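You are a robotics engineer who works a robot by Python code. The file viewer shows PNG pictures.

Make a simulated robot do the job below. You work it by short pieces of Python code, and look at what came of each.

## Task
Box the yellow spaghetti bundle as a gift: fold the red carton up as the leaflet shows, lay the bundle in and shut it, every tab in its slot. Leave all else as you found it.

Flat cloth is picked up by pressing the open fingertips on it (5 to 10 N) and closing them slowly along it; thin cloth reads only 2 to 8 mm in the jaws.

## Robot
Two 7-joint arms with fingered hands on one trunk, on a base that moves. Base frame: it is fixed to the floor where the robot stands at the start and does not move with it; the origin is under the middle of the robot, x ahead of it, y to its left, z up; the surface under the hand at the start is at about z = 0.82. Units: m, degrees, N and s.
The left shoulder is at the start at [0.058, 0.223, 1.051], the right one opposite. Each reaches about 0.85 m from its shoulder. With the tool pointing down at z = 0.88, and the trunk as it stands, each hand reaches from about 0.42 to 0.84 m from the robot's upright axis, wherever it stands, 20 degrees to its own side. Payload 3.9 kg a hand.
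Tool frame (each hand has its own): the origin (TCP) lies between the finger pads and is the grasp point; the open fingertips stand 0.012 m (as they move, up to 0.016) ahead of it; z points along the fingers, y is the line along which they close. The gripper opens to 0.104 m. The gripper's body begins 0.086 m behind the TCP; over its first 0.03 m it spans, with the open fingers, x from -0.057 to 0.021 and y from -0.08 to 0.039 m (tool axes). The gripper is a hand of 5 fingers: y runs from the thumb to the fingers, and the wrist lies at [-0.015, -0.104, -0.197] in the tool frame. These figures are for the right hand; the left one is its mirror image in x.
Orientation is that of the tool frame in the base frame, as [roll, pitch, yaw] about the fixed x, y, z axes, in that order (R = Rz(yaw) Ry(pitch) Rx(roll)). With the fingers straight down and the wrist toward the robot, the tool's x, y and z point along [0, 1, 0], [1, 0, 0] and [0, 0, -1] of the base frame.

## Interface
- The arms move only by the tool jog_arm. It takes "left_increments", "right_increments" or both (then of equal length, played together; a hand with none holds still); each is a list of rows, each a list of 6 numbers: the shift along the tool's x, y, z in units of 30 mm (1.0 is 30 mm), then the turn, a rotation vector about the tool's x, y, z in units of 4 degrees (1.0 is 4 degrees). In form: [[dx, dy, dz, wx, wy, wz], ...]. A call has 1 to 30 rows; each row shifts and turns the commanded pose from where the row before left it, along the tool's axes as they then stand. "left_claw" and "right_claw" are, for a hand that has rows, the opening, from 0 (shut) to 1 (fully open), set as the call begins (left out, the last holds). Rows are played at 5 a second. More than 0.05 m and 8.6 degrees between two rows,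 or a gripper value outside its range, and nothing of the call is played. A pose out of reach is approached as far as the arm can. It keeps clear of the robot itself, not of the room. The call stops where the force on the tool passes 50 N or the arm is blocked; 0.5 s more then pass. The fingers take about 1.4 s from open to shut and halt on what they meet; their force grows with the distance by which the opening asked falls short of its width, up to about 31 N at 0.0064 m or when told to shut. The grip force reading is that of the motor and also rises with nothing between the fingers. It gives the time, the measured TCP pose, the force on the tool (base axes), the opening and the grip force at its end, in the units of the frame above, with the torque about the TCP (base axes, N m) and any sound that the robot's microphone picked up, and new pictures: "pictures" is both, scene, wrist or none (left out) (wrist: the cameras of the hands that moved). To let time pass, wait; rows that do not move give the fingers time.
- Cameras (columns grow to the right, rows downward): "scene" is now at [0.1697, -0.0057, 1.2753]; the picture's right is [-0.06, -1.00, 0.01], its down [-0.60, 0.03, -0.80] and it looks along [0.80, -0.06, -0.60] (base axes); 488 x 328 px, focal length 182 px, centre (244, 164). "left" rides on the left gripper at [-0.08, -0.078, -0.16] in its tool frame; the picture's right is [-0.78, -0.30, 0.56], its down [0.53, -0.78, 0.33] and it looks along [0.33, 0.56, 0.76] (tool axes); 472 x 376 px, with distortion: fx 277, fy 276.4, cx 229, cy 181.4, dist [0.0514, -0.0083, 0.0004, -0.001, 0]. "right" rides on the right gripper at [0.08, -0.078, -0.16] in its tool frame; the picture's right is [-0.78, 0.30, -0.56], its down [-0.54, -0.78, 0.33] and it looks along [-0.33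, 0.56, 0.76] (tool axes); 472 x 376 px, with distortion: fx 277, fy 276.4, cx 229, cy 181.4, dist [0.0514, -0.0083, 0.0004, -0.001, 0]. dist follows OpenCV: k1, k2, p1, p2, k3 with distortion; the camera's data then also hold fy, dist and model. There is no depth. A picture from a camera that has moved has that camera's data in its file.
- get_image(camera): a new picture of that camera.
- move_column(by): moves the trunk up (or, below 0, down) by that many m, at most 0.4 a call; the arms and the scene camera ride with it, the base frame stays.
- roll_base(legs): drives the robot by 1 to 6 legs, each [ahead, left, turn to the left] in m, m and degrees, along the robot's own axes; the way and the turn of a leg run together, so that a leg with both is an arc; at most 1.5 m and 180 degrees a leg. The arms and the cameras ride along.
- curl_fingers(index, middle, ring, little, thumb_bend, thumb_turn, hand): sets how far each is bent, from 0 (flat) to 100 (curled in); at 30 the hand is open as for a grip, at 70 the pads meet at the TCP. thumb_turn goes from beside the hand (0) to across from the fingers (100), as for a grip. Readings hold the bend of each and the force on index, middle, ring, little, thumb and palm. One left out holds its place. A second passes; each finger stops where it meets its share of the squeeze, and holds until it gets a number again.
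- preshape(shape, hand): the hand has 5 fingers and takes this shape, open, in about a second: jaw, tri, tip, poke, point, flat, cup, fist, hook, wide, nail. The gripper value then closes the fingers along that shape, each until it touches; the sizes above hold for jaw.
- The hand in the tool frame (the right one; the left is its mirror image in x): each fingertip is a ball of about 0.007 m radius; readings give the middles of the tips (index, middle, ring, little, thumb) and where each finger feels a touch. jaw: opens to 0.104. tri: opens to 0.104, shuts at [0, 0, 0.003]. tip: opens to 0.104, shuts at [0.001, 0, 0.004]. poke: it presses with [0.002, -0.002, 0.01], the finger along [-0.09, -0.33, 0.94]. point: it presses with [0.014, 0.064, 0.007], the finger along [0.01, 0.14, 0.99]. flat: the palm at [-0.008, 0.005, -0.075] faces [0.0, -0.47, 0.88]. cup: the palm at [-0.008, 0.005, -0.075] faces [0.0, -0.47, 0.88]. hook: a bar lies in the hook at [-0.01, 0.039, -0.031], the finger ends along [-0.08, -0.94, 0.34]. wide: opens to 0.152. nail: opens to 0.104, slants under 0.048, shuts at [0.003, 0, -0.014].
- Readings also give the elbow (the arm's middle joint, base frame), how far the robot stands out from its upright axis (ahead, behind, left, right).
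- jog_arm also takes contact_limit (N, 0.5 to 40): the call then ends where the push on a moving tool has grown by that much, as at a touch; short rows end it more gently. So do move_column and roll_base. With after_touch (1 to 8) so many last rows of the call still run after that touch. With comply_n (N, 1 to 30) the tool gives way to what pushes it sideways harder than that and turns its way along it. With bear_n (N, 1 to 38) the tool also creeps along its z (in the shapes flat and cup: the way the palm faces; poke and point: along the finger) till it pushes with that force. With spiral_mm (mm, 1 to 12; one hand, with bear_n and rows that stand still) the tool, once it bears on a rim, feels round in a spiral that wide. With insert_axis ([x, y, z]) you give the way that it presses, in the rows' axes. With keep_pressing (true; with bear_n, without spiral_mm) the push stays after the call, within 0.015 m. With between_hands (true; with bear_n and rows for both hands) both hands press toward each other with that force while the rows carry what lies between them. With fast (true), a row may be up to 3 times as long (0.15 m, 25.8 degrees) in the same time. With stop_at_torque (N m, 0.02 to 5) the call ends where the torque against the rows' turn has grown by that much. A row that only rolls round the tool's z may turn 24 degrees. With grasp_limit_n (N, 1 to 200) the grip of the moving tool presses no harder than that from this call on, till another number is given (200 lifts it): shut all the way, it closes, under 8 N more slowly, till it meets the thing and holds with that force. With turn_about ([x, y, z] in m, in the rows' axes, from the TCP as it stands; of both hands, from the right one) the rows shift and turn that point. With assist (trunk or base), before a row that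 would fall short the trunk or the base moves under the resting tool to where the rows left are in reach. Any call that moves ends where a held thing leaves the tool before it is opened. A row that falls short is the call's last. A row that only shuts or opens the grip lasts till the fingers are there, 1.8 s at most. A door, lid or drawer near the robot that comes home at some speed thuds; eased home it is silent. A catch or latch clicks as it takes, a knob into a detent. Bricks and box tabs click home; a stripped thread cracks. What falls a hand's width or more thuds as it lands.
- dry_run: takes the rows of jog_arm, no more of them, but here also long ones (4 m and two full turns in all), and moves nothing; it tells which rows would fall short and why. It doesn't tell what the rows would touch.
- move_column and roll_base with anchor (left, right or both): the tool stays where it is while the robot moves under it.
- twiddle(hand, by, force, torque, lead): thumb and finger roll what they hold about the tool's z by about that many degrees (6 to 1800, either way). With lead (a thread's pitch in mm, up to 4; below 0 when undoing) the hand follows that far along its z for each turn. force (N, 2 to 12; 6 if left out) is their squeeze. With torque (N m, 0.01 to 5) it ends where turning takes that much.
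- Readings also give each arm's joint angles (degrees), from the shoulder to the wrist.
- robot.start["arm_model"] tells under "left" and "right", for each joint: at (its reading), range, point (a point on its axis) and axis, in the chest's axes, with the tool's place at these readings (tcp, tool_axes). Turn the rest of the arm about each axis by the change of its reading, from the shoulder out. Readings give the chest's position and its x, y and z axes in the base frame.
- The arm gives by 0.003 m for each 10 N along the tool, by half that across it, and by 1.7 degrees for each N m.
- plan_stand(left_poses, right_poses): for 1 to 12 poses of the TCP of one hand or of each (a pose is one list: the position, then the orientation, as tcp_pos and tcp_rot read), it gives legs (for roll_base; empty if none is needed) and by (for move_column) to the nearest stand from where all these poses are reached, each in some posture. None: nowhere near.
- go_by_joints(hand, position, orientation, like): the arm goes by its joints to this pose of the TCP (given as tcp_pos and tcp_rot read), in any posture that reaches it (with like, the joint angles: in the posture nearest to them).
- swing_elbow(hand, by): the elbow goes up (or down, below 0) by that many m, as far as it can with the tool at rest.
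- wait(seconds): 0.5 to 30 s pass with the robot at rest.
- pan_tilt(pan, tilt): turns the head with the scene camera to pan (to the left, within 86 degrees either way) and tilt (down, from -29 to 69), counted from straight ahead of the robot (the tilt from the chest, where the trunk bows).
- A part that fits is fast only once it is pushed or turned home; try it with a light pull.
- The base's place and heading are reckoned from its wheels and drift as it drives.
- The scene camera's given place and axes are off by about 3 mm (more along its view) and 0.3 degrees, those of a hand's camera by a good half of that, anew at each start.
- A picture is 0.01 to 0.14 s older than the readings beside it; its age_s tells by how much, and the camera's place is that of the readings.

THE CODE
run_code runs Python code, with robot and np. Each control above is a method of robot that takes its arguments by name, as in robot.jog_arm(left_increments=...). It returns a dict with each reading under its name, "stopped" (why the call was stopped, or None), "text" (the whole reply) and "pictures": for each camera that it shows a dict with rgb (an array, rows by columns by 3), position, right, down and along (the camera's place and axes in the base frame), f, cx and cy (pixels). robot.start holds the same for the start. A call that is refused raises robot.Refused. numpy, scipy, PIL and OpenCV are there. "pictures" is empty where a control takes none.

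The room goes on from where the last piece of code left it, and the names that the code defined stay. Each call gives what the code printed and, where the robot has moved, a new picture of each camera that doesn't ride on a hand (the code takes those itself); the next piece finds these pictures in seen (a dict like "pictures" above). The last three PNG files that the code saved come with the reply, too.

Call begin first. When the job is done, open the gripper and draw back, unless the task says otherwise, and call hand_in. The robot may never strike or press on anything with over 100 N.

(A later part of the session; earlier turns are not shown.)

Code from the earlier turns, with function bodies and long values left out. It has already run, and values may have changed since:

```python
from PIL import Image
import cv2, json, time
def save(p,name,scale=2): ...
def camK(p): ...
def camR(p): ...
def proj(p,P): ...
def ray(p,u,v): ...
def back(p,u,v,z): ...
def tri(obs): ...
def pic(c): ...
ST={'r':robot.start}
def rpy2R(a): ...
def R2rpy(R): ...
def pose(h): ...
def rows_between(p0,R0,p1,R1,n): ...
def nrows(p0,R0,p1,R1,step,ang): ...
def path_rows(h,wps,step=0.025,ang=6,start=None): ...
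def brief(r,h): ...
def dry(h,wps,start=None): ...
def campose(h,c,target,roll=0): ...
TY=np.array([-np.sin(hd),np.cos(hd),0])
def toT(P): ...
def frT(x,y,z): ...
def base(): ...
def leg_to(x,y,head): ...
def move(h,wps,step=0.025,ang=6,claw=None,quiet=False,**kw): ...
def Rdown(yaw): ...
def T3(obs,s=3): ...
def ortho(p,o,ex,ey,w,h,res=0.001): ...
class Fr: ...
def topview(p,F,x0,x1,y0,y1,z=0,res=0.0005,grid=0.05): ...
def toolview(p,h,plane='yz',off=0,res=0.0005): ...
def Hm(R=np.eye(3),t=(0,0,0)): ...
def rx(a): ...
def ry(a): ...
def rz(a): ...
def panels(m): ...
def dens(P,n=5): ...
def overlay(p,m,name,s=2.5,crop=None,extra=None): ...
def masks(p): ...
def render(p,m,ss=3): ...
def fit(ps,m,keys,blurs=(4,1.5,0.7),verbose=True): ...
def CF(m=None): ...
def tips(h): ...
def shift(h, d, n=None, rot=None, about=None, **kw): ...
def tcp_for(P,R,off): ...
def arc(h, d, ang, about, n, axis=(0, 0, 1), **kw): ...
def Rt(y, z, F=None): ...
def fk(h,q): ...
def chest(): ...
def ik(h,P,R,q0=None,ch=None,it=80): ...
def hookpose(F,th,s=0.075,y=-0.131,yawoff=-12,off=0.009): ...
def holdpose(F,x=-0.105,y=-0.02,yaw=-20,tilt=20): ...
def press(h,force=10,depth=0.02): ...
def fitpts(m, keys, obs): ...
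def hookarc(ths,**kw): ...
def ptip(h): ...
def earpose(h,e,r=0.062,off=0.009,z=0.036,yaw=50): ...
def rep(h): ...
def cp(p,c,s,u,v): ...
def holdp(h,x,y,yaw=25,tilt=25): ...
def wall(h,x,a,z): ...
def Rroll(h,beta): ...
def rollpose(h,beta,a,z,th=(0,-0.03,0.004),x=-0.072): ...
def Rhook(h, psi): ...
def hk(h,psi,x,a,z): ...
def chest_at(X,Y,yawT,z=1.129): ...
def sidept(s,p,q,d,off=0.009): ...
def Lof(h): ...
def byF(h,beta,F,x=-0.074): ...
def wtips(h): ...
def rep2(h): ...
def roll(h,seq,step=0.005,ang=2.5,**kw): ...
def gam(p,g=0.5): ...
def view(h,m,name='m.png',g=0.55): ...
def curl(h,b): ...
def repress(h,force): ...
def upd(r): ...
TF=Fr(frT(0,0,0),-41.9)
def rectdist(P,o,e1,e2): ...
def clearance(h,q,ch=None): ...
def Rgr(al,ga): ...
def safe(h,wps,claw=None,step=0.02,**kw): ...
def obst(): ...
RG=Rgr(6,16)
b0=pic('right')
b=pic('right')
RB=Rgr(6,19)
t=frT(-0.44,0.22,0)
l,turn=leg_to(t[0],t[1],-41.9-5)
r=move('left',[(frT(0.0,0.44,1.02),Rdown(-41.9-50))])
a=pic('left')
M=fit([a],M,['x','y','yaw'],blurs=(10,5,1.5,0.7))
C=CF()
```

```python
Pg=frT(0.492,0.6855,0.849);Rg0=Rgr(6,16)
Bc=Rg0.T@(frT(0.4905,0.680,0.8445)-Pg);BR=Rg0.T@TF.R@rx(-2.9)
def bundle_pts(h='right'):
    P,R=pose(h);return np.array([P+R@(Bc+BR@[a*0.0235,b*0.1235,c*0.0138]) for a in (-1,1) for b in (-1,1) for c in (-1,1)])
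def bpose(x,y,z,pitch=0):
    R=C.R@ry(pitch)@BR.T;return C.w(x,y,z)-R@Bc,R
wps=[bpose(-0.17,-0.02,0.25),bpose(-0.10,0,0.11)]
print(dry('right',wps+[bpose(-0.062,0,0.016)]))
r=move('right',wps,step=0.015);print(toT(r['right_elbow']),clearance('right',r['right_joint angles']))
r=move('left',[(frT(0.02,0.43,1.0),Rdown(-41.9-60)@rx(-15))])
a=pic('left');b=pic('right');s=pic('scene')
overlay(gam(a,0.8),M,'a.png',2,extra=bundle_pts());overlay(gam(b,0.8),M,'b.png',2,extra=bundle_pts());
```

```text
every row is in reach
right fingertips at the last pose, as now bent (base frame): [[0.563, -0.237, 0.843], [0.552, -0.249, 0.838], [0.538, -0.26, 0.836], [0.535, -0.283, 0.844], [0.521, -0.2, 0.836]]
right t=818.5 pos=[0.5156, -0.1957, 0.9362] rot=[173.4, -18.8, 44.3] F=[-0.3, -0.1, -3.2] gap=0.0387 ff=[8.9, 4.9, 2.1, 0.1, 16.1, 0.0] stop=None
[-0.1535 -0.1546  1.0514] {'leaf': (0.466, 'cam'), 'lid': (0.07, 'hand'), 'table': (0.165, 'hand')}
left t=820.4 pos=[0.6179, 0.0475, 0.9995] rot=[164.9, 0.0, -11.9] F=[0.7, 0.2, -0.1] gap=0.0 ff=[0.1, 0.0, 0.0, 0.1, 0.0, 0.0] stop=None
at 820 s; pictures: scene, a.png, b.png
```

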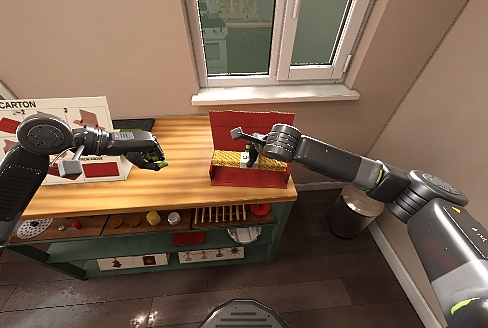

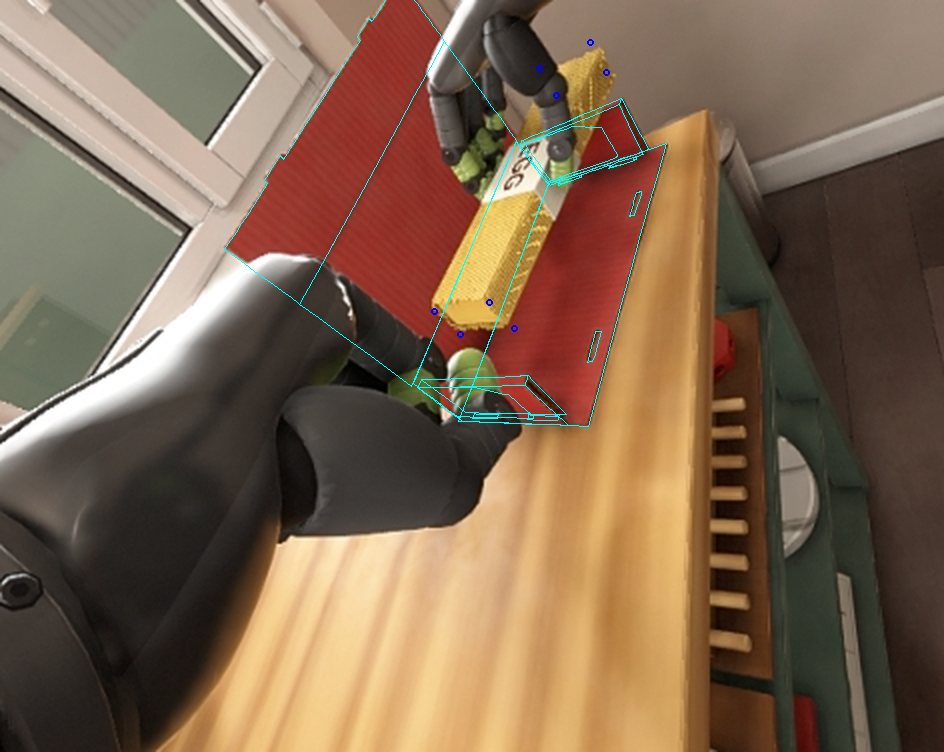

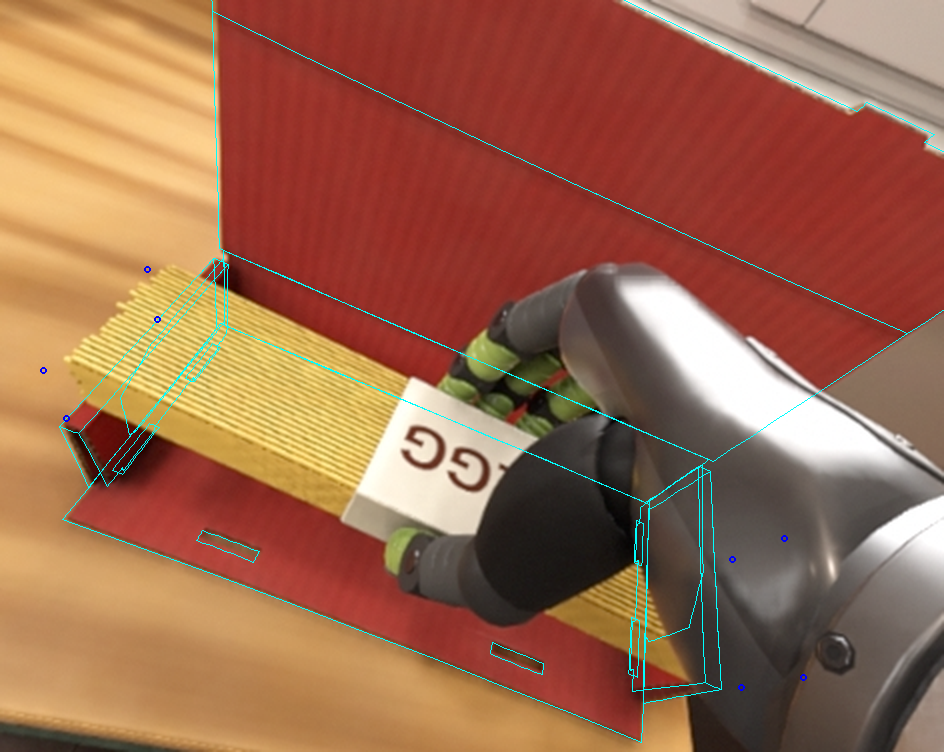

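```python
r=move('right',[bpose(-0.075,0.002,0.085)],step=0.01)
r=move('right',[bpose(-0.067,0.002,0.04)],step=0.005,contact_limit=2.5)
a=pic('left');b=pic('right')
overlay(gam(a,0.8),None,'a.png',3.5,crop=(150,0,400,230),extra=bundle_pts());overlay(gam(b,0.8),None,'b.png',2,extra=bundle_pts());
```

```text
right t=821.7 pos=[0.5311, -0.2113, 0.9101] rot=[174.1, -18.8, 44.0] F=[0.4, 0.4, -3.9] gap=0.0386 ff=[8.7, 5.0, 2.5, 0.0, 16.3, 0.0] stop=None
right t=824.2 pos=[0.5374, -0.218, 0.8649] rot=[173.6, -18.7, 44.2] F=[0.2, -0.1, -2.6] gap=0.0386 ff=[8.6, 5.2, 3.0, 0.0, 16.8, 0.0] stop=None
at 824 s; pictures: scene, a.png, b.png
```

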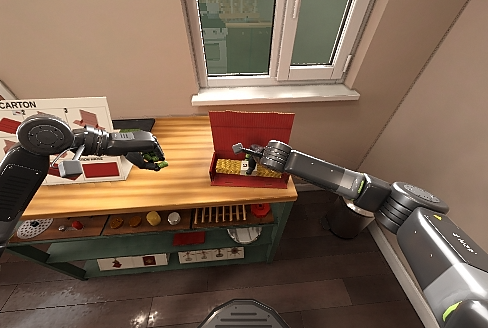

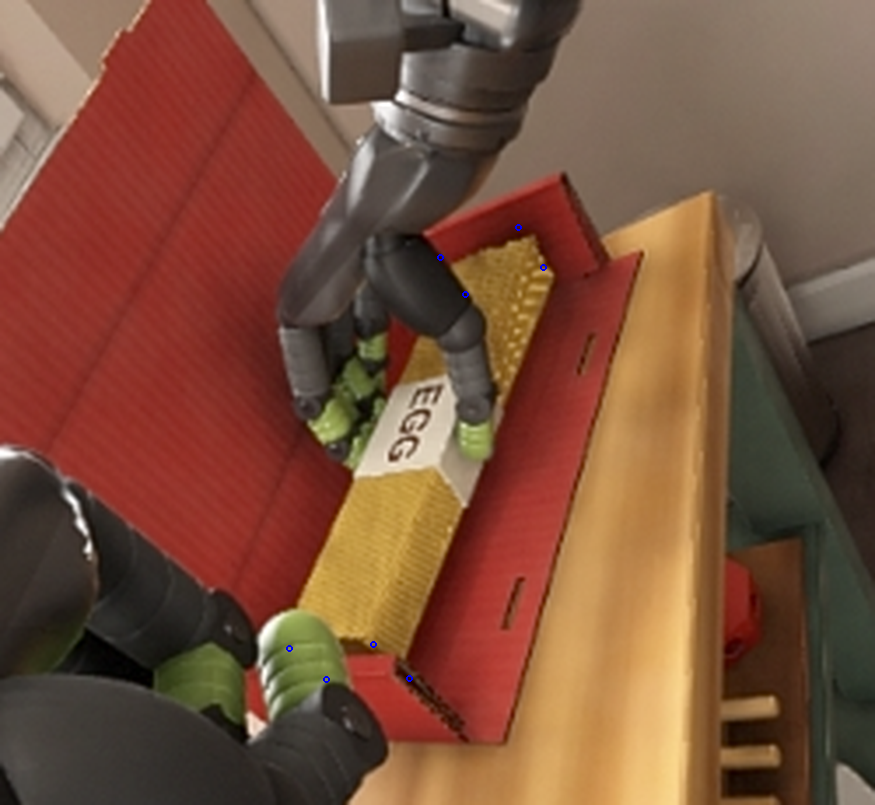

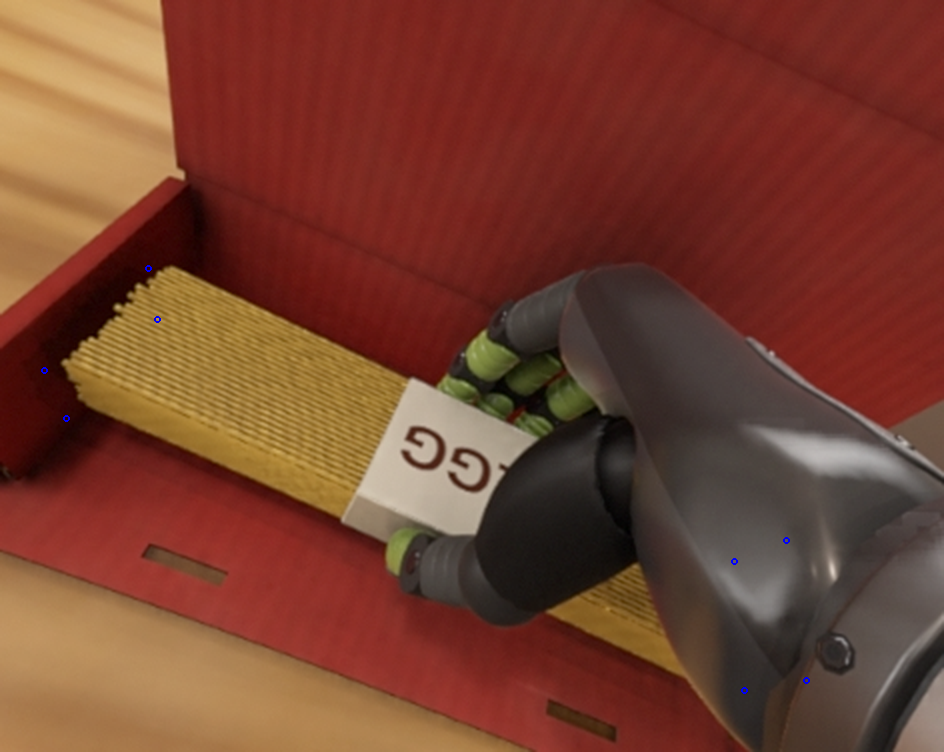

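```python
r=arc('right',C.R@[0.001,0,-0.012],1.5,pose('right')[0],4)
r=shift('right',[0,0,-0.016],n=8,contact_limit=3.5)
r=upd(robot.wait(seconds=0.6));print(r['right_mean force'],r['right_torque'],C.l(bundle_pts())*1000)
if r['right_mean force'][2]<-0.8:
    r=shift('right',[0,0,-0.0015],n=1,hold=3);print(r['right_mean force'])
r=upd(robot.jog_arm(right_increments=[[0]*6]*4,right_claw=0.54));print(brief(r,'right'))
r=shift('right',[0,0,0.035],n=6,contact_limit=3)
r=shift('right',C.R@[-0.06,0,0.06])
a=pic('left');b=pic('right')
M=fit([a,b],M,['x','y','yaw','b','l'],blurs=(3,1.5,0.7));C=CF()
overlay(gam(b,0.8),M,'b.png',2);
```

```text
right t=825.5 pos=[0.5372, -0.2206, 0.8532] rot=[173.7, -18.6, 45.5] F=[-0.2, 0.4, -3.1] gap=0.0386 ff=[8.6, 5.3, 3.0, 0.1, 17.0, 0.0] stop=None
right t=827.5 pos=[0.5377, -0.2197, 0.8449] rot=[173.8, -18.4, 45.5] F=[0.6, 0.0, -0.7] gap=0.0392 ff=[9.1, 5.5, 3.1, 0.0, 17.4, 0.1] stop=stopped in row 7 (right hand): the force on the tool changed by as much as was asked; the commanded pose now lies on the row's line, as far along as the tool got
[0.1, -0.22, -0.93] [0.0, 0.06, 0.02] [[ -85.4582 -123.1354    6.0278]
 [ -85.3616 -122.9806   33.6272]
 [ -92.8774  123.7494    4.6694]
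 [ -92.7807  123.9042   32.2688]
 [ -38.4797 -121.7246    5.8553]
 [ -38.3831 -121.5698   33.4547]
 [ -45.8989  125.1602    4.497 ]
 [ -45.8022  125.315    32.0964]]
right t=829.0 pos=[0.5376, -0.2198, 0.8446] rot=[173.9, -18.5, 45.8] F=[0.8, 0.1, 0.3] gap=0.0392 ff=[9.1, 5.3, 2.9, 0.1, 17.2, 0.0] stop=None
[0.22, -0.5, -0.69]
right t=831.1 pos=[0.538, -0.2192, 0.8438] rot=[173.8, -18.4, 45.6] F=[-0.2, 0.1, 0.0] gap=0.0568 ff=[0.0, 0.0, 0.0, 0.1, 0.0, 0.0] stop=None
right t=833.0 pos=[0.5358, -0.2194, 0.8785] rot=[173.7, -18.4, 45.6] F=[0.1, -0.4, -0.6] gap=0.0568 ff=[0.0, 0.0, 0.0, 0.0, 0.0, 0.0] stop=None
right t=835.3 pos=[0.4956, -0.1763, 0.9387] rot=[173.7, -18.5, 45.5] F=[0.0, 0.1, -0.6] gap=0.0568 ff=[0.0, 0.0, 0.0, 0.0, 0.1, 0.0] stop=None
fit {'x': 0.5759, 'y': -0.273, 'yaw': -47.7662, 'b': 86.1177, 'l': 4.7949} T [0.2014 0.1633 0.821 ] yawT -5.87 cost 3008.5
at 835 s; pictures: scene, b.png
```

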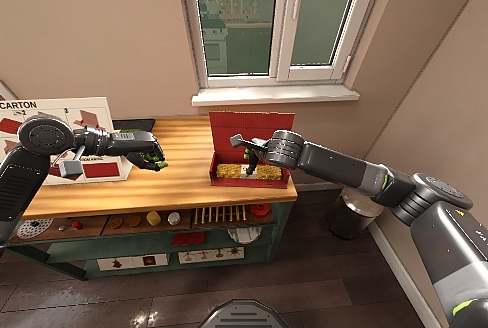

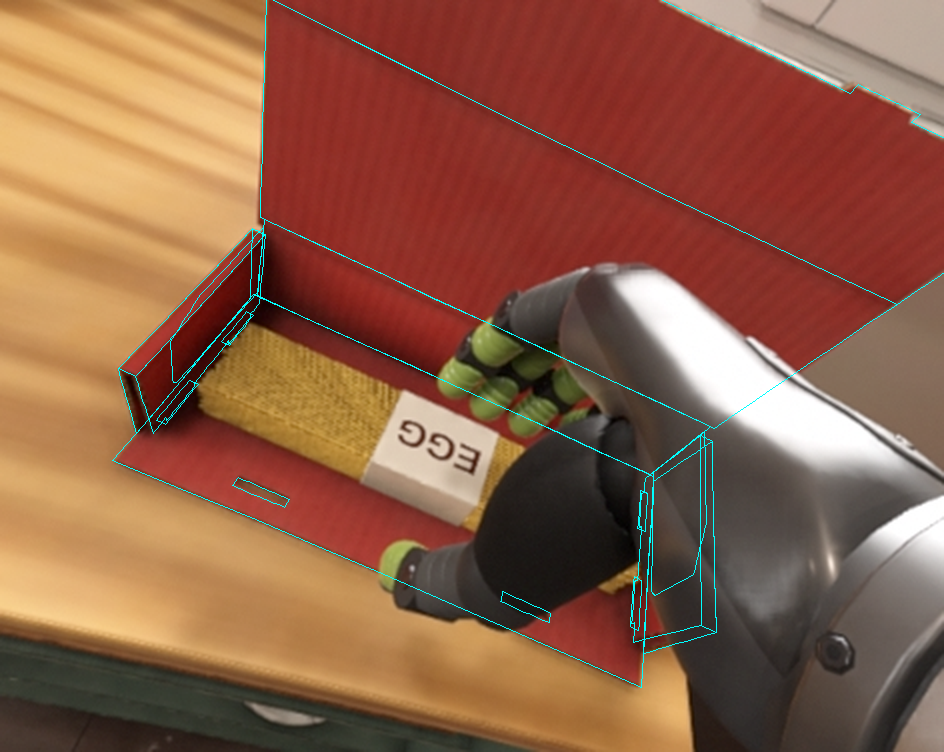

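```python
M=dict(M,b=89,l=0,f=0)
def masks(p):
    a=np.asarray(p['rgb']).astype(float);R,Gr,B=a[...,0],a[...,1],a[...,2]
    red=np.clip(((R-Gr)/(R+8)-0.30)/0.25,0,1)*np.clip((0.30-(Gr-B)/(R+8))/0.15,0,1)
    sat=(a.max(2)-a.min(2))/(a.max(2)+8)
    bad=((sat<0.2)|(Gr>R*0.98)|(a.max(2)<60))
    bad=cv2.dilate(bad.astype(np.uint8),np.ones((3,3)))>0
    if BUNDLE:
        F=CF();uv=proj(p,[F.w(x,y,z) for x in (-0.098,-0.032) for y in (-0.13,0.13) for z in (0,0.034)])
        if np.isfinite(uv).all():
            m=np.zeros(bad.shape,np.uint8);cv2.fillConvexPoly(m,cv2.convexHull(np.clip(uv,-3000,3000).astype(np.int32)),1);bad|=(m>0)&(red<0.5)
    return red,~bad
BUNDLE=True
r=move('right',[(C.w(-0.17,-0.08,0.22),Rdown(C.yaw)@rx(-10))])
r=move('left',[(C.w(-0.22,0.27,0.16),Rdown(C.yaw-25)@rx(-35))])
r=upd(robot.move_column(by=0.05));print(r['chest position'])
upd(robot.preshape(shape='jaw',hand='right'))
upd(robot.jog_arm(right_increments=[[0]*6],left_increments=[[0]*6],grasp_limit_n=40))
for i in range(2):
    upd(robot.curl_fingers(index=45,middle=45,ring=45,little=40,thumb_bend=65,thumb_turn=0,hand='right'))
    r=upd(robot.curl_fingers(index=0,middle=100,ring=0,little=100,thumb_bend=65,thumb_turn=0,hand='left'))
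print(np.array(r['right_fingertips'])*1000,np.array(r['left_fingertips'])*1000)
```

```text
right t=837.0 pos=[0.4024, -0.2013, 1.0409] rot=[170.0, -0.2, 42.3] F=[0.3, 0.1, 1.0] gap=0.0568 ff=[0.1, 0.0, 0.1, 0.0, 0.0, 0.0] stop=None
left t=839.3 pos=[0.6288, 0.0706, 0.9803] rot=[145.1, 0.1, 17.0] F=[0.4, -0.3, -0.2] gap=0.0 ff=[0.0, 0.0, 0.0, 0.0, 0.1, 0.0] stop=None
[0.1216, 0.2177, 1.2022]
[[  6.   39.6   3.8]
 [-11.2  40.    3.8]
 [-26.3  40.1   1.4]
 [-42.6  47.8 -15.5]
 [ 92.5   9.6 -63.9]] [[-10.2  83.7 -15.7]
 [  9.9  -7.  -57. ]
 [ 31.1  83.5 -15.2]
 [ 36.3  -9.4 -66.9]
 [-93.3  10.6 -62.8]]
at 848 s; pictures: scene
```

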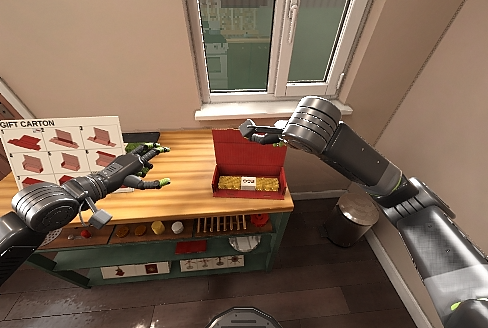

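```python
import inspect
print(M)
r=robot.wait(seconds=0.5); upd(r)
print(r['text'])
```

```text
{'x': 0.575938541695886, 'y': -0.27297686477776933, 'z': 0.821, 'yaw': -47.766159004739606, 'b': 89, 'l': 0, 'f': 0, 'eL': 90, 'eR': 90, 'sL': 90, 'sR': 90, 'pL': 90, 'pR': 90, 'qL': 90, 'qR': 90}
t: 848.5
left_tcp_pos: [0.6294, 0.0714, 1.0305]
left_tcp_rot: [145.1, 0.1, 17.1]
left_force: [0.3, 0.2, -0.5]
left_mean force: [-0.34, -0.2, -0.04]
left_torque: [0.0, -0.02, -0.05]
left_finger_gap: 0.1082
left_gripper_force: 0.1
left_shape: fingers
left_bend: [5.0, 100.0, 4.0, 100.0, 41.0, 6.0]
left_finger forces: [0.0, 0.0, 0.1, 0.0, 0.1, 0.0]
left_fingertips: [[-0.011, 0.092, -0.0195], [0.0099, -0.007, -0.057], [0.032, 0.0942, -0.0196], [0.0363, -0.0094, -0.0669], [-0.0933, 0.0106, -0.0628]]
left_joint angles: [-3.1, 59.9, 6.2, 131.0, 57.9, -38.5, 9.2]
left_elbow: [0.5125, 0.5427, 1.0356]
right_tcp_pos: [0.4022, -0.1998, 1.0907]
right_tcp_rot: [169.7, -0.2, 42.5]
right_force: [0.7, 0.5, 0.1]
right_mean force: [-0.21, 0.18, -0.34]
right_torque: [0.02, -0.05, 0.03]
right_finger_gap: 0.1002
right_gripper_force: 0.0
right_shape: fingers
right_bend: [45.0, 45.0, 45.0, 39.0, 39.0, 13.0]
right_finger forces: [0.1, 0.0, 0.1, 0.0, 0.0, 0.1]
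right_fingertips: [[0.006, 0.0396, 0.0038], [-0.0112, 0.04, 0.0038], [-0.0263, 0.0401, 0.0014], [-0.0426, 0.0478, -0.0155], [0.0927, 0.0109, -0.0651]]
right_joint angles: [68.1, 26.1, -50.3, 121.5, 33.0, -112.2, 62.6]
right_elbow: [0.0953, -0.26, 1.093]
trunk travel left (down, up): [-0.316, 0.075]
robot x, y, heading: [0.1375, 0.1994, -44.9]
stands out: [0.534, 0.358, 0.589, 0.427]
chest position: [0.1213, 0.2178, 1.2022]
chest axes: [[0.7077, -0.7062, -0.0225], [0.7063, 0.7079, -0.0011], [0.0167, -0.0151, 0.9997]]
head pan, tilt: [0.0, 42.1]
at 848 s; pictures: scene
```

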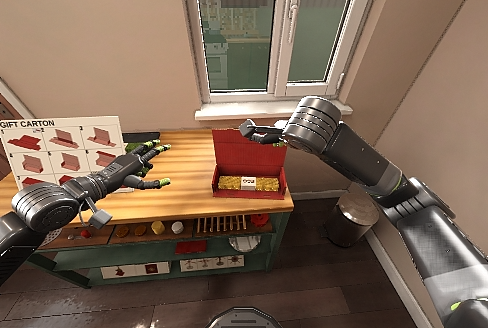

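```python
ps=pic('scene');pl=pic('left');pr=pic('right')
overlay(ps,M,'a.png',s=7,crop=(190,110,310,215))
overlay(ps,None,'b.png',s=7,crop=(0,110,140,200))
im=Image.new('RGB',(1888,752));im.paste(overlay(pl,M,None,s=2),(0,0));im.paste(overlay(pr,M,None,s=2),(944,0));im.save('c.png')
import os; print(sorted(os.listdir('.')))
```

```text
['.link', '.mark', '.new', '.shown', 'a.png', 'b.png', 'c.png', 'l.png', 'left.png', 'm.png', 'now.json', 'o.png', 'o1.png', 'o2.png', 'pics', 'printed.txt', 'r.png', 'right.png', 's.png', 'scene.png']
at 848 s; pictures: a.png, b.png, c.png
```

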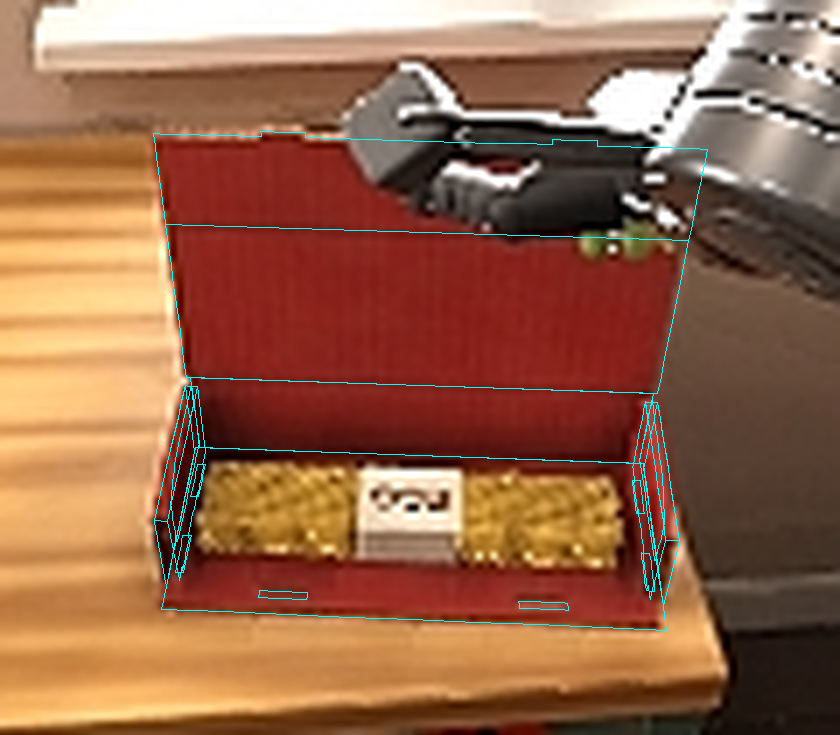

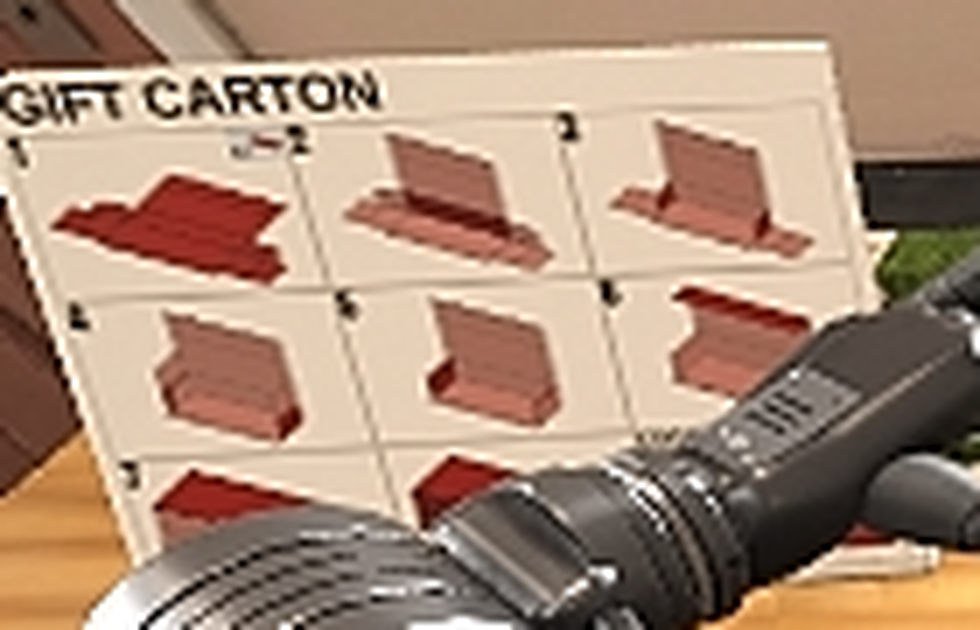

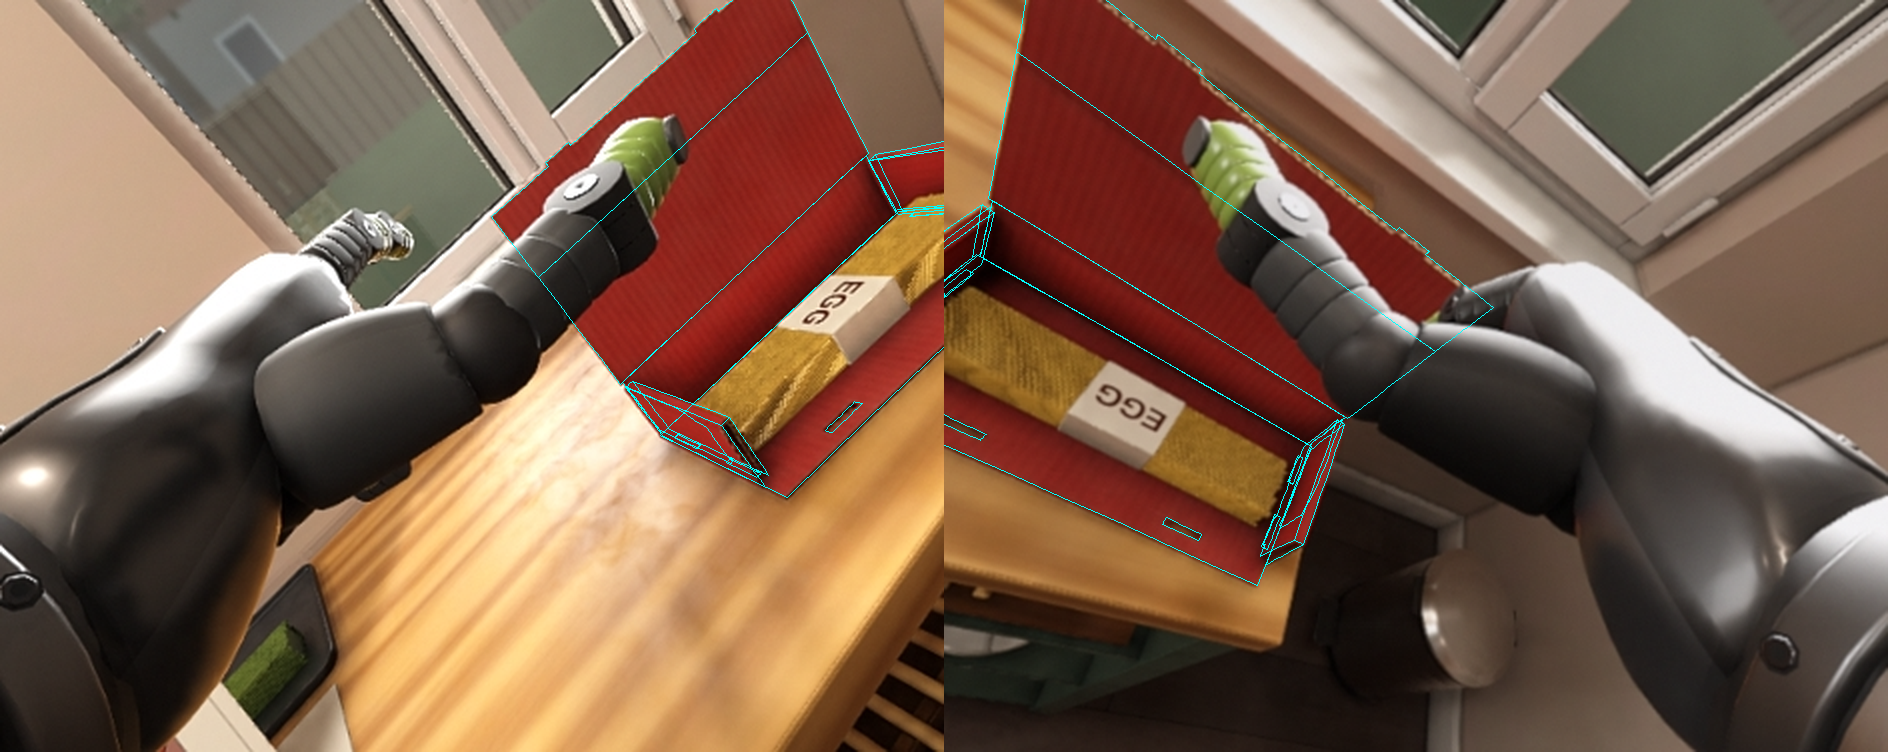

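```python
C=CF()
RA=Rdown(C.yaw)@rx(-55); offA=np.array([0.0105,0.093,-0.0195])
RB=Rdown(C.yaw)@rx(-10); offB=np.array([-0.0105,0.040,0.0035])
def PA(x,y,z,R=None): 
    R=RA if R is None else R
    return (tcp_for(C.w(x/1000,y/1000,z/1000),R,offA),R)
def PB(x,y,z,R=None):
    R=RB if R is None else R
    return (tcp_for(C.w(x/1000,y/1000,z/1000),R,offB),R)
for nm,h,ws in (('A','left',[PA(-150,120,175),PA(-130,0,165),PA(-29,0,159)]),('B','right',[PB(-60,0,290),PB(20,0,275),PB(14,0,224),PB(-66,0,175),PB(-58,0,130)])):
    print(dry(h,ws))
    for w in ws:
        q,e,el,mg=ik(h,*w);print(nm,np.round(q),np.round(e,4),toT(el).round(2),mg,clearance(h,q))
```

```text
every row is in reach
left fingertips at the last pose, as now bent (base frame): [[0.541, -0.266, 0.979], [0.498, -0.187, 0.919], [0.573, -0.238, 0.981], [0.511, -0.162, 0.923], [0.425, -0.26, 0.936]]
A [-14.  -9. -14. 117. -39. -13.  25.] 0.0 [-0.48  0.39  0.89] 13.863382402740557 {'leaf': (0.36, 'hand'), 'lid': (0.23, 'hand'), 'table': (0.117, 'hand')}
A [-16. -22. -13. 103. -24.   1. -13.] 0.0861 [-0.49  0.32  0.91] 1.0 {'leaf': (0.418, 'hand'), 'lid': (0.223, 'hand'), 'table': (0.074, 'hand')}
A [  6. -22.  -0.  86. -34.   1.  -3.] 0.1266 [-0.38  0.32  0.9 ] 1.0 {'leaf': (0.347, 'hand'), 'lid': (0.109, 'hand'), 'table': (0.036, 'cam')}
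every row is in reach
right fingertips at the last pose, as now bent (base frame): [[0.55, -0.22, 0.95], [0.538, -0.231, 0.95], [0.526, -0.242, 0.953], [0.517, -0.256, 0.97], [0.588, -0.131, 1.013]]
B [101.  19. -88.  96.  54. -86.  81.] 0.0 [-0.13 -0.1   1.26] 28.75867242227288 {'leaf': (0.462, 'cam'), 'lid': (0.153, 'hand'), 'table': (0.344, 'hand')}
B [ 90.  13. -76.  77.  44. -82.  64.] 0.0 [-0.12 -0.07  1.2 ] 32.70018997575076 {'leaf': (0.423, 'cam'), 'lid': (0.101, 'hand'), 'table': (0.329, 'hand')}
B [ 82.  14. -74.  80.  36. -82.  65.] 0.0 [-0.12 -0.07  1.16] 32.90949243319801 {'leaf': (0.41, 'cam'), 'lid': (0.056, 'hand'), 'table': (0.278, 'hand')}
B [ 79.  19. -81.  99.  33. -89.  79.] 0.0 [-0.13 -0.1   1.14] 26.300570738136102 {'leaf': (0.428, 'cam'), 'lid': (0.091, 'hand'), 'table': (0.229, 'hand')}
B [ 68.  17. -75.  96.  23. -87.  74.] 0.0 [-0.15 -0.09  1.08] 27.972587734414816 {'leaf': (0.412, 'cam'), 'lid': (0.077, 'hand'), 'table': (0.184, 'hand')}
at 848 s; pictures: scene
```

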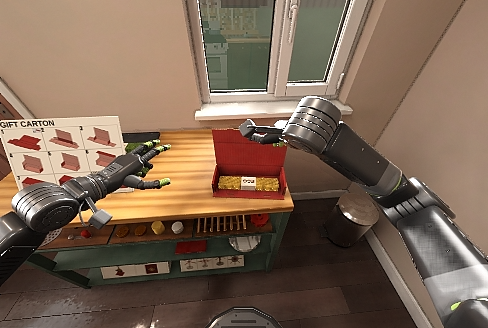

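```python
r=move('right',[PB(-90,-30,300),PB(-10,0,290)])
r=safe('left',[PA(-150,150,185),PA(-130,60,170),PA(-90,0,162)])
print(r['left_joint angles'],(C.l(tips('left'))*1000).round(1),(C.l(tips('right'))*1000).round(1),sep='\n')
ps=pic('scene');pl=pic('left');pr=pic('right')
overlay(ps,M,'a.png',s=5,crop=(150,70,350,260))
im=Image.new('RGB',(1888,752));im.paste(overlay(pl,M,None,s=2),(0,0));im.paste(overlay(pr,M,None,s=2),(944,0));im.save('c.png')
```

```text
right t=850.8 pos=[0.5523, -0.23, 1.106] rot=[169.9, 0.2, 42.4] F=[0.6, -0.4, 0.3] gap=0.1013 ff=[0.1, 0.1, 0.0, 0.1, 0.0, 0.0] stop=None
T [0.0304 0.3216 0.9181] el [-0.48  0.41  0.88] F [0.6, 0.3, -0.3] [0.0, 0.0, 0.0, 0.1, 0.1, 0.0] {'leaf': (0.338, 'hand'), 'lid': (0.231, 'hand'), 'table': (0.126, 'hand')} None
T [0.0398 0.2297 0.9045] el [-0.36  0.51  0.89] F [-0.9, 0.4, 0.3] [0.1, 0.0, 0.0, 0.0, 0.0, 0.0] {'leaf': (0.404, 'hand'), 'lid': (0.211, 'hand'), 'table': (0.109, 'hand')} None
T [0.0741 0.1657 0.8942] el [-0.32  0.45  0.89] F [0.4, -1.0, 0.4] [0.0, 0.0, 0.1, 0.1, 0.0, 0.0] {'leaf': (0.44, 'fore'), 'lid': (0.171, 'hand'), 'table': (0.092, 'hand')} None
[15.1, 4.2, -50.7, 95.4, -69.8, -49.4, 77.4]
[[ -92.2  -23.   166.2]
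 [-177.6   -0.6  100.2]
 [ -89.9   21.9  165.6]
 [-187.    25.9  104. ]
 [-175.4 -103.6  120.2]]
[[ -8.6  16.1 288.3]
 [ -8.2  -1.1 288.4]
 [ -8.5 -16.2 290.8]
 [ -3.8 -32.4 308.8]
 [-49.3 103.5 352.3]]
at 858 s; pictures: scene, a.png, c.png
```

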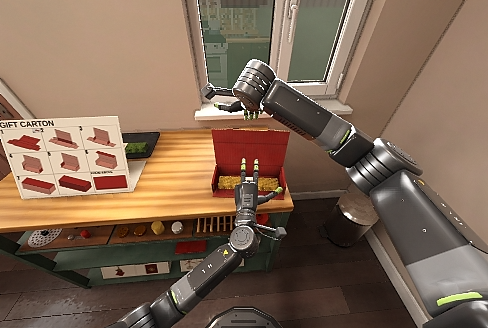

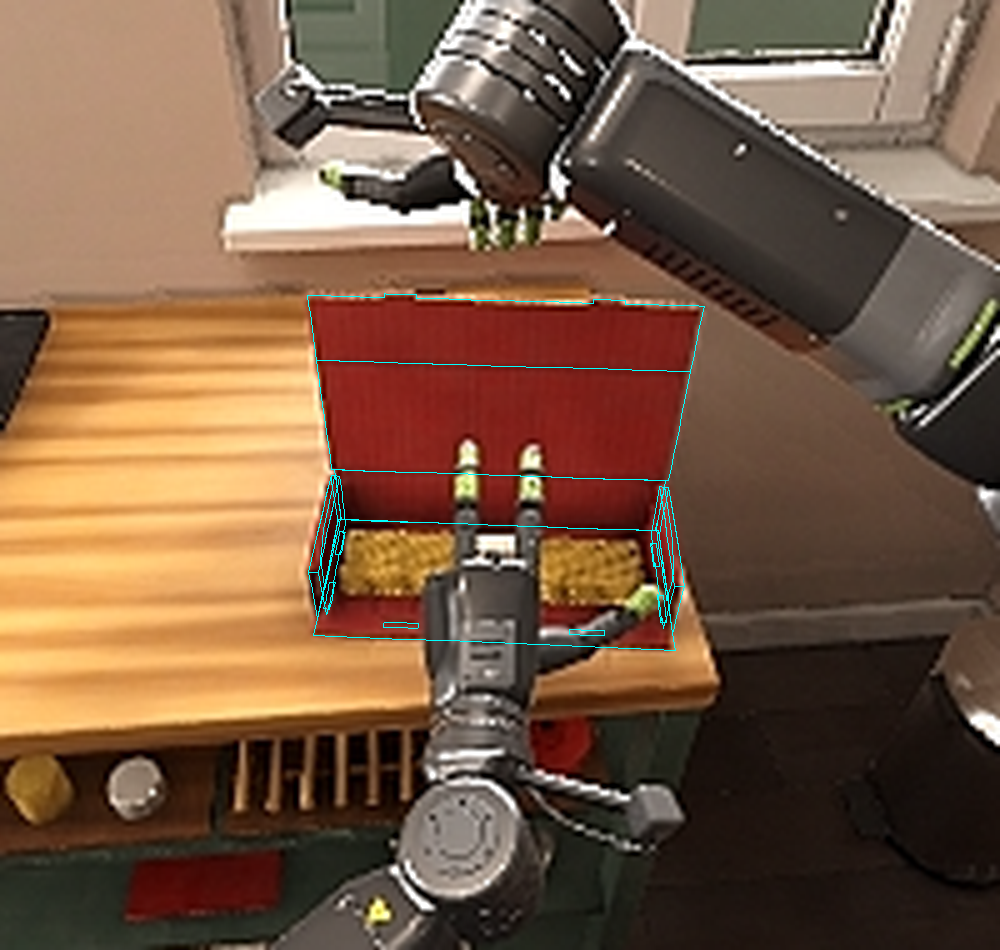

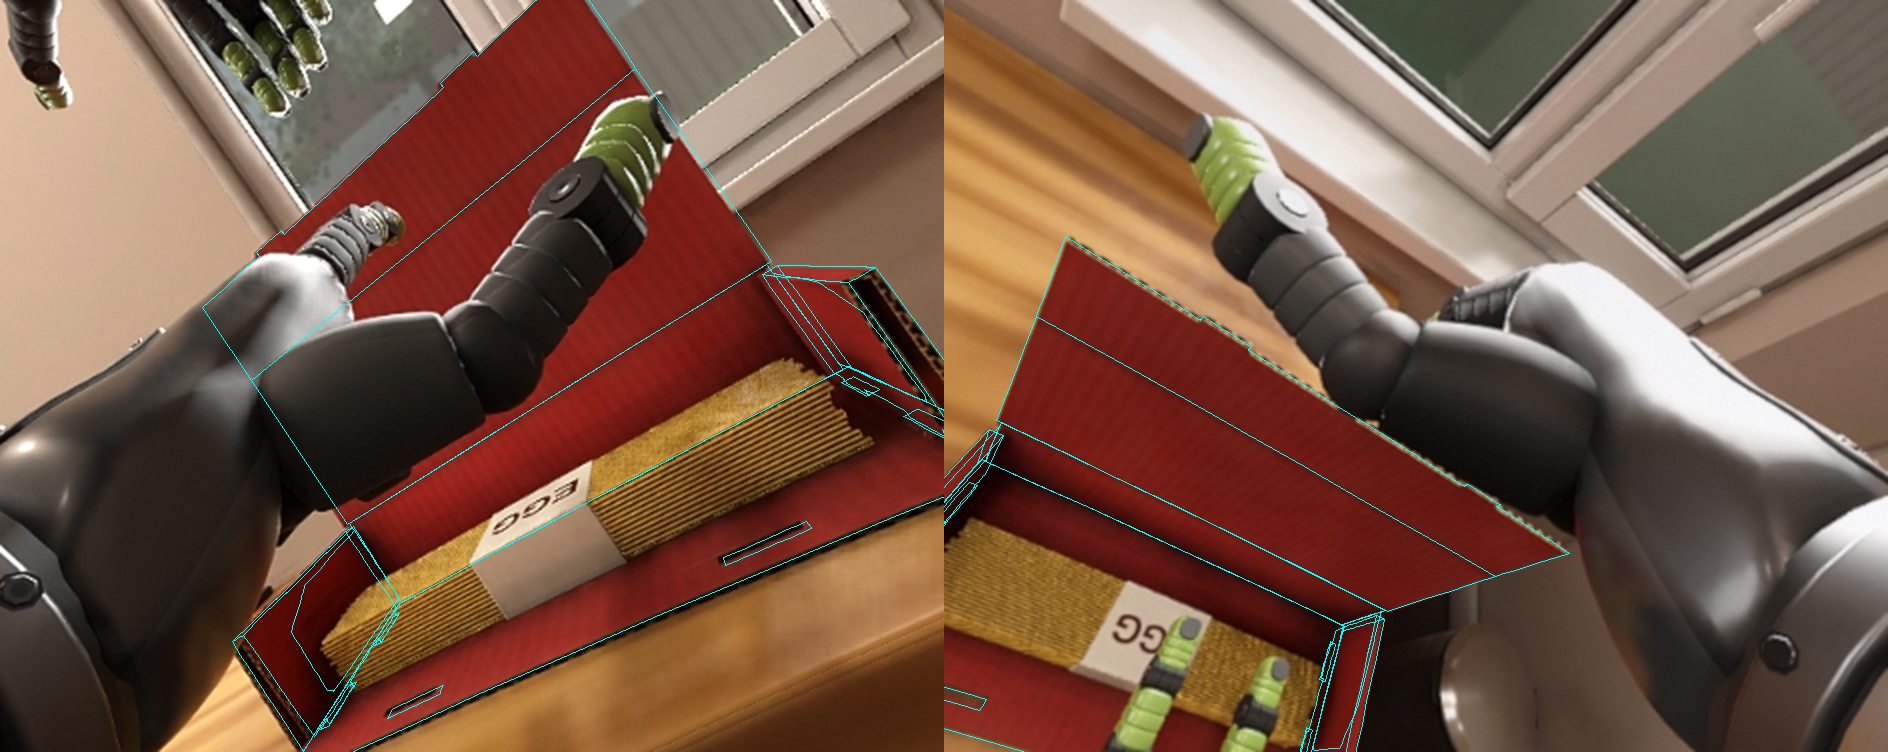

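```python
upd(robot.wait(seconds=0.5))
ft=np.array(ST['r']['left_fingertips']);offA=(ft[0]+ft[2])/2;print(offA)
r=move('left',[PA(-29,0,159)],step=0.015)
r=move('right',[PB(22,0,275),PB(20,0,224)],step=0.015)
def tl(h): return (C.l(tips(h))*1000).round(1)
def st():
    r=upd(robot.wait(seconds=0.5))
    print('A',tl('left')[[0,2]].mean(0).round(1),(np.array(r['left_mean force'])@C.R).round(1),r['left_finger forces'],'| B',tl('right')[:3].mean(0).round(1),(np.array(r['right_mean force'])@C.R).round(1),r['right_finger forces'])
st()
def flapB(phi,d,lean=12,off=8.5,hx=0):
    a=np.radians(lean);t=np.radians(lean+phi)
    c=np.array([hx-114*np.sin(a),61+114*np.cos(a)])
    p=c+d*np.array([-np.sin(t),np.cos(t)])+off*np.array([np.cos(t),np.sin(t)])
    return p[0],0,p[1]
r=move('right',[PB(*flapB(0,49,0)),PB(*flapB(0,49,6))],step=0.008,quiet=True);st()
r=move('right',[PB(*flapB(0,49,12))],step=0.008,quiet=True);st()
r=move('right',[PB(*flapB(15,49,12))],step=0.008,quiet=True);st()
ps=pic('scene');pl=pic('left');pr=pic('right')
m=dict(M,l=12,f=15)
overlay(ps,m,'a.png',s=5,crop=(150,70,350,260))
im=Image.new('RGB',(1888,752));im.paste(overlay(pl,m,None,s=2),(0,0));im.paste(overlay(pr,m,None,s=2),(944,0));im.save('c.png')
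```

```text
[ 0.0104  0.0965 -0.0238]
left t=860.1 pos=[0.5238, -0.2321, 0.8882] rot=[125.1, 0.3, 42.5] F=[0.8, -0.2, -0.6] gap=0.1093 ff=[0.0, 0.0, 0.1, 0.0, 0.0, 0.0] stop=None
right t=862.6 pos=[0.57, -0.2511, 1.0426] rot=[170.1, -0.4, 41.8] F=[-0.1, -0.4, -0.1] gap=0.1013 ff=[0.1, 0.0, 0.0, 0.0, 0.1, 0.1] stop=None
A [-29.6   1.2 160.3] [-0.1  0.1 -0.2] [0.0, 0.0, 0.0, 0.0, 0.0, 0.0] | B [ 18.3   1.3 225.2] [ 0.1 -0.2  0.2] [0.0, 0.0, 0.0, 0.0, 0.1, 0.1]
A [-29.6   1.1 160.3] [ 0.1 -0.2 -0.1] [0.1, 0.0, 0.1, 0.1, 0.0, 0.0] | B [ -8.8  -1.  223.5] [0.9 0.  0. ] [0.3, 0.3, 0.0, 0.0, 0.0, 0.0]
A [-30.1   1.  161.1] [-0.7  0.3 -0.4] [0.0, 0.0, 0.2, 0.0, 0.0, 0.0] | B [-25.3   0.1 223.7] [ 1.1 -0.5 -0.3] [0.4, 0.7, 0.0, 0.0, 0.0, 0.0]
A [-34.8  -0.6 163.4] [-6.  -0.3  1. ] [0.1, 0.0, 5.0, 0.0, 0.0, 0.0] | B [-38.8  -0.1 221.9] [ 5.2  0.7 -0.2] [2.2, 2.4, 0.0, 0.1, 0.1, 0.1]
at 868 s; pictures: scene, a.png, c.png
```

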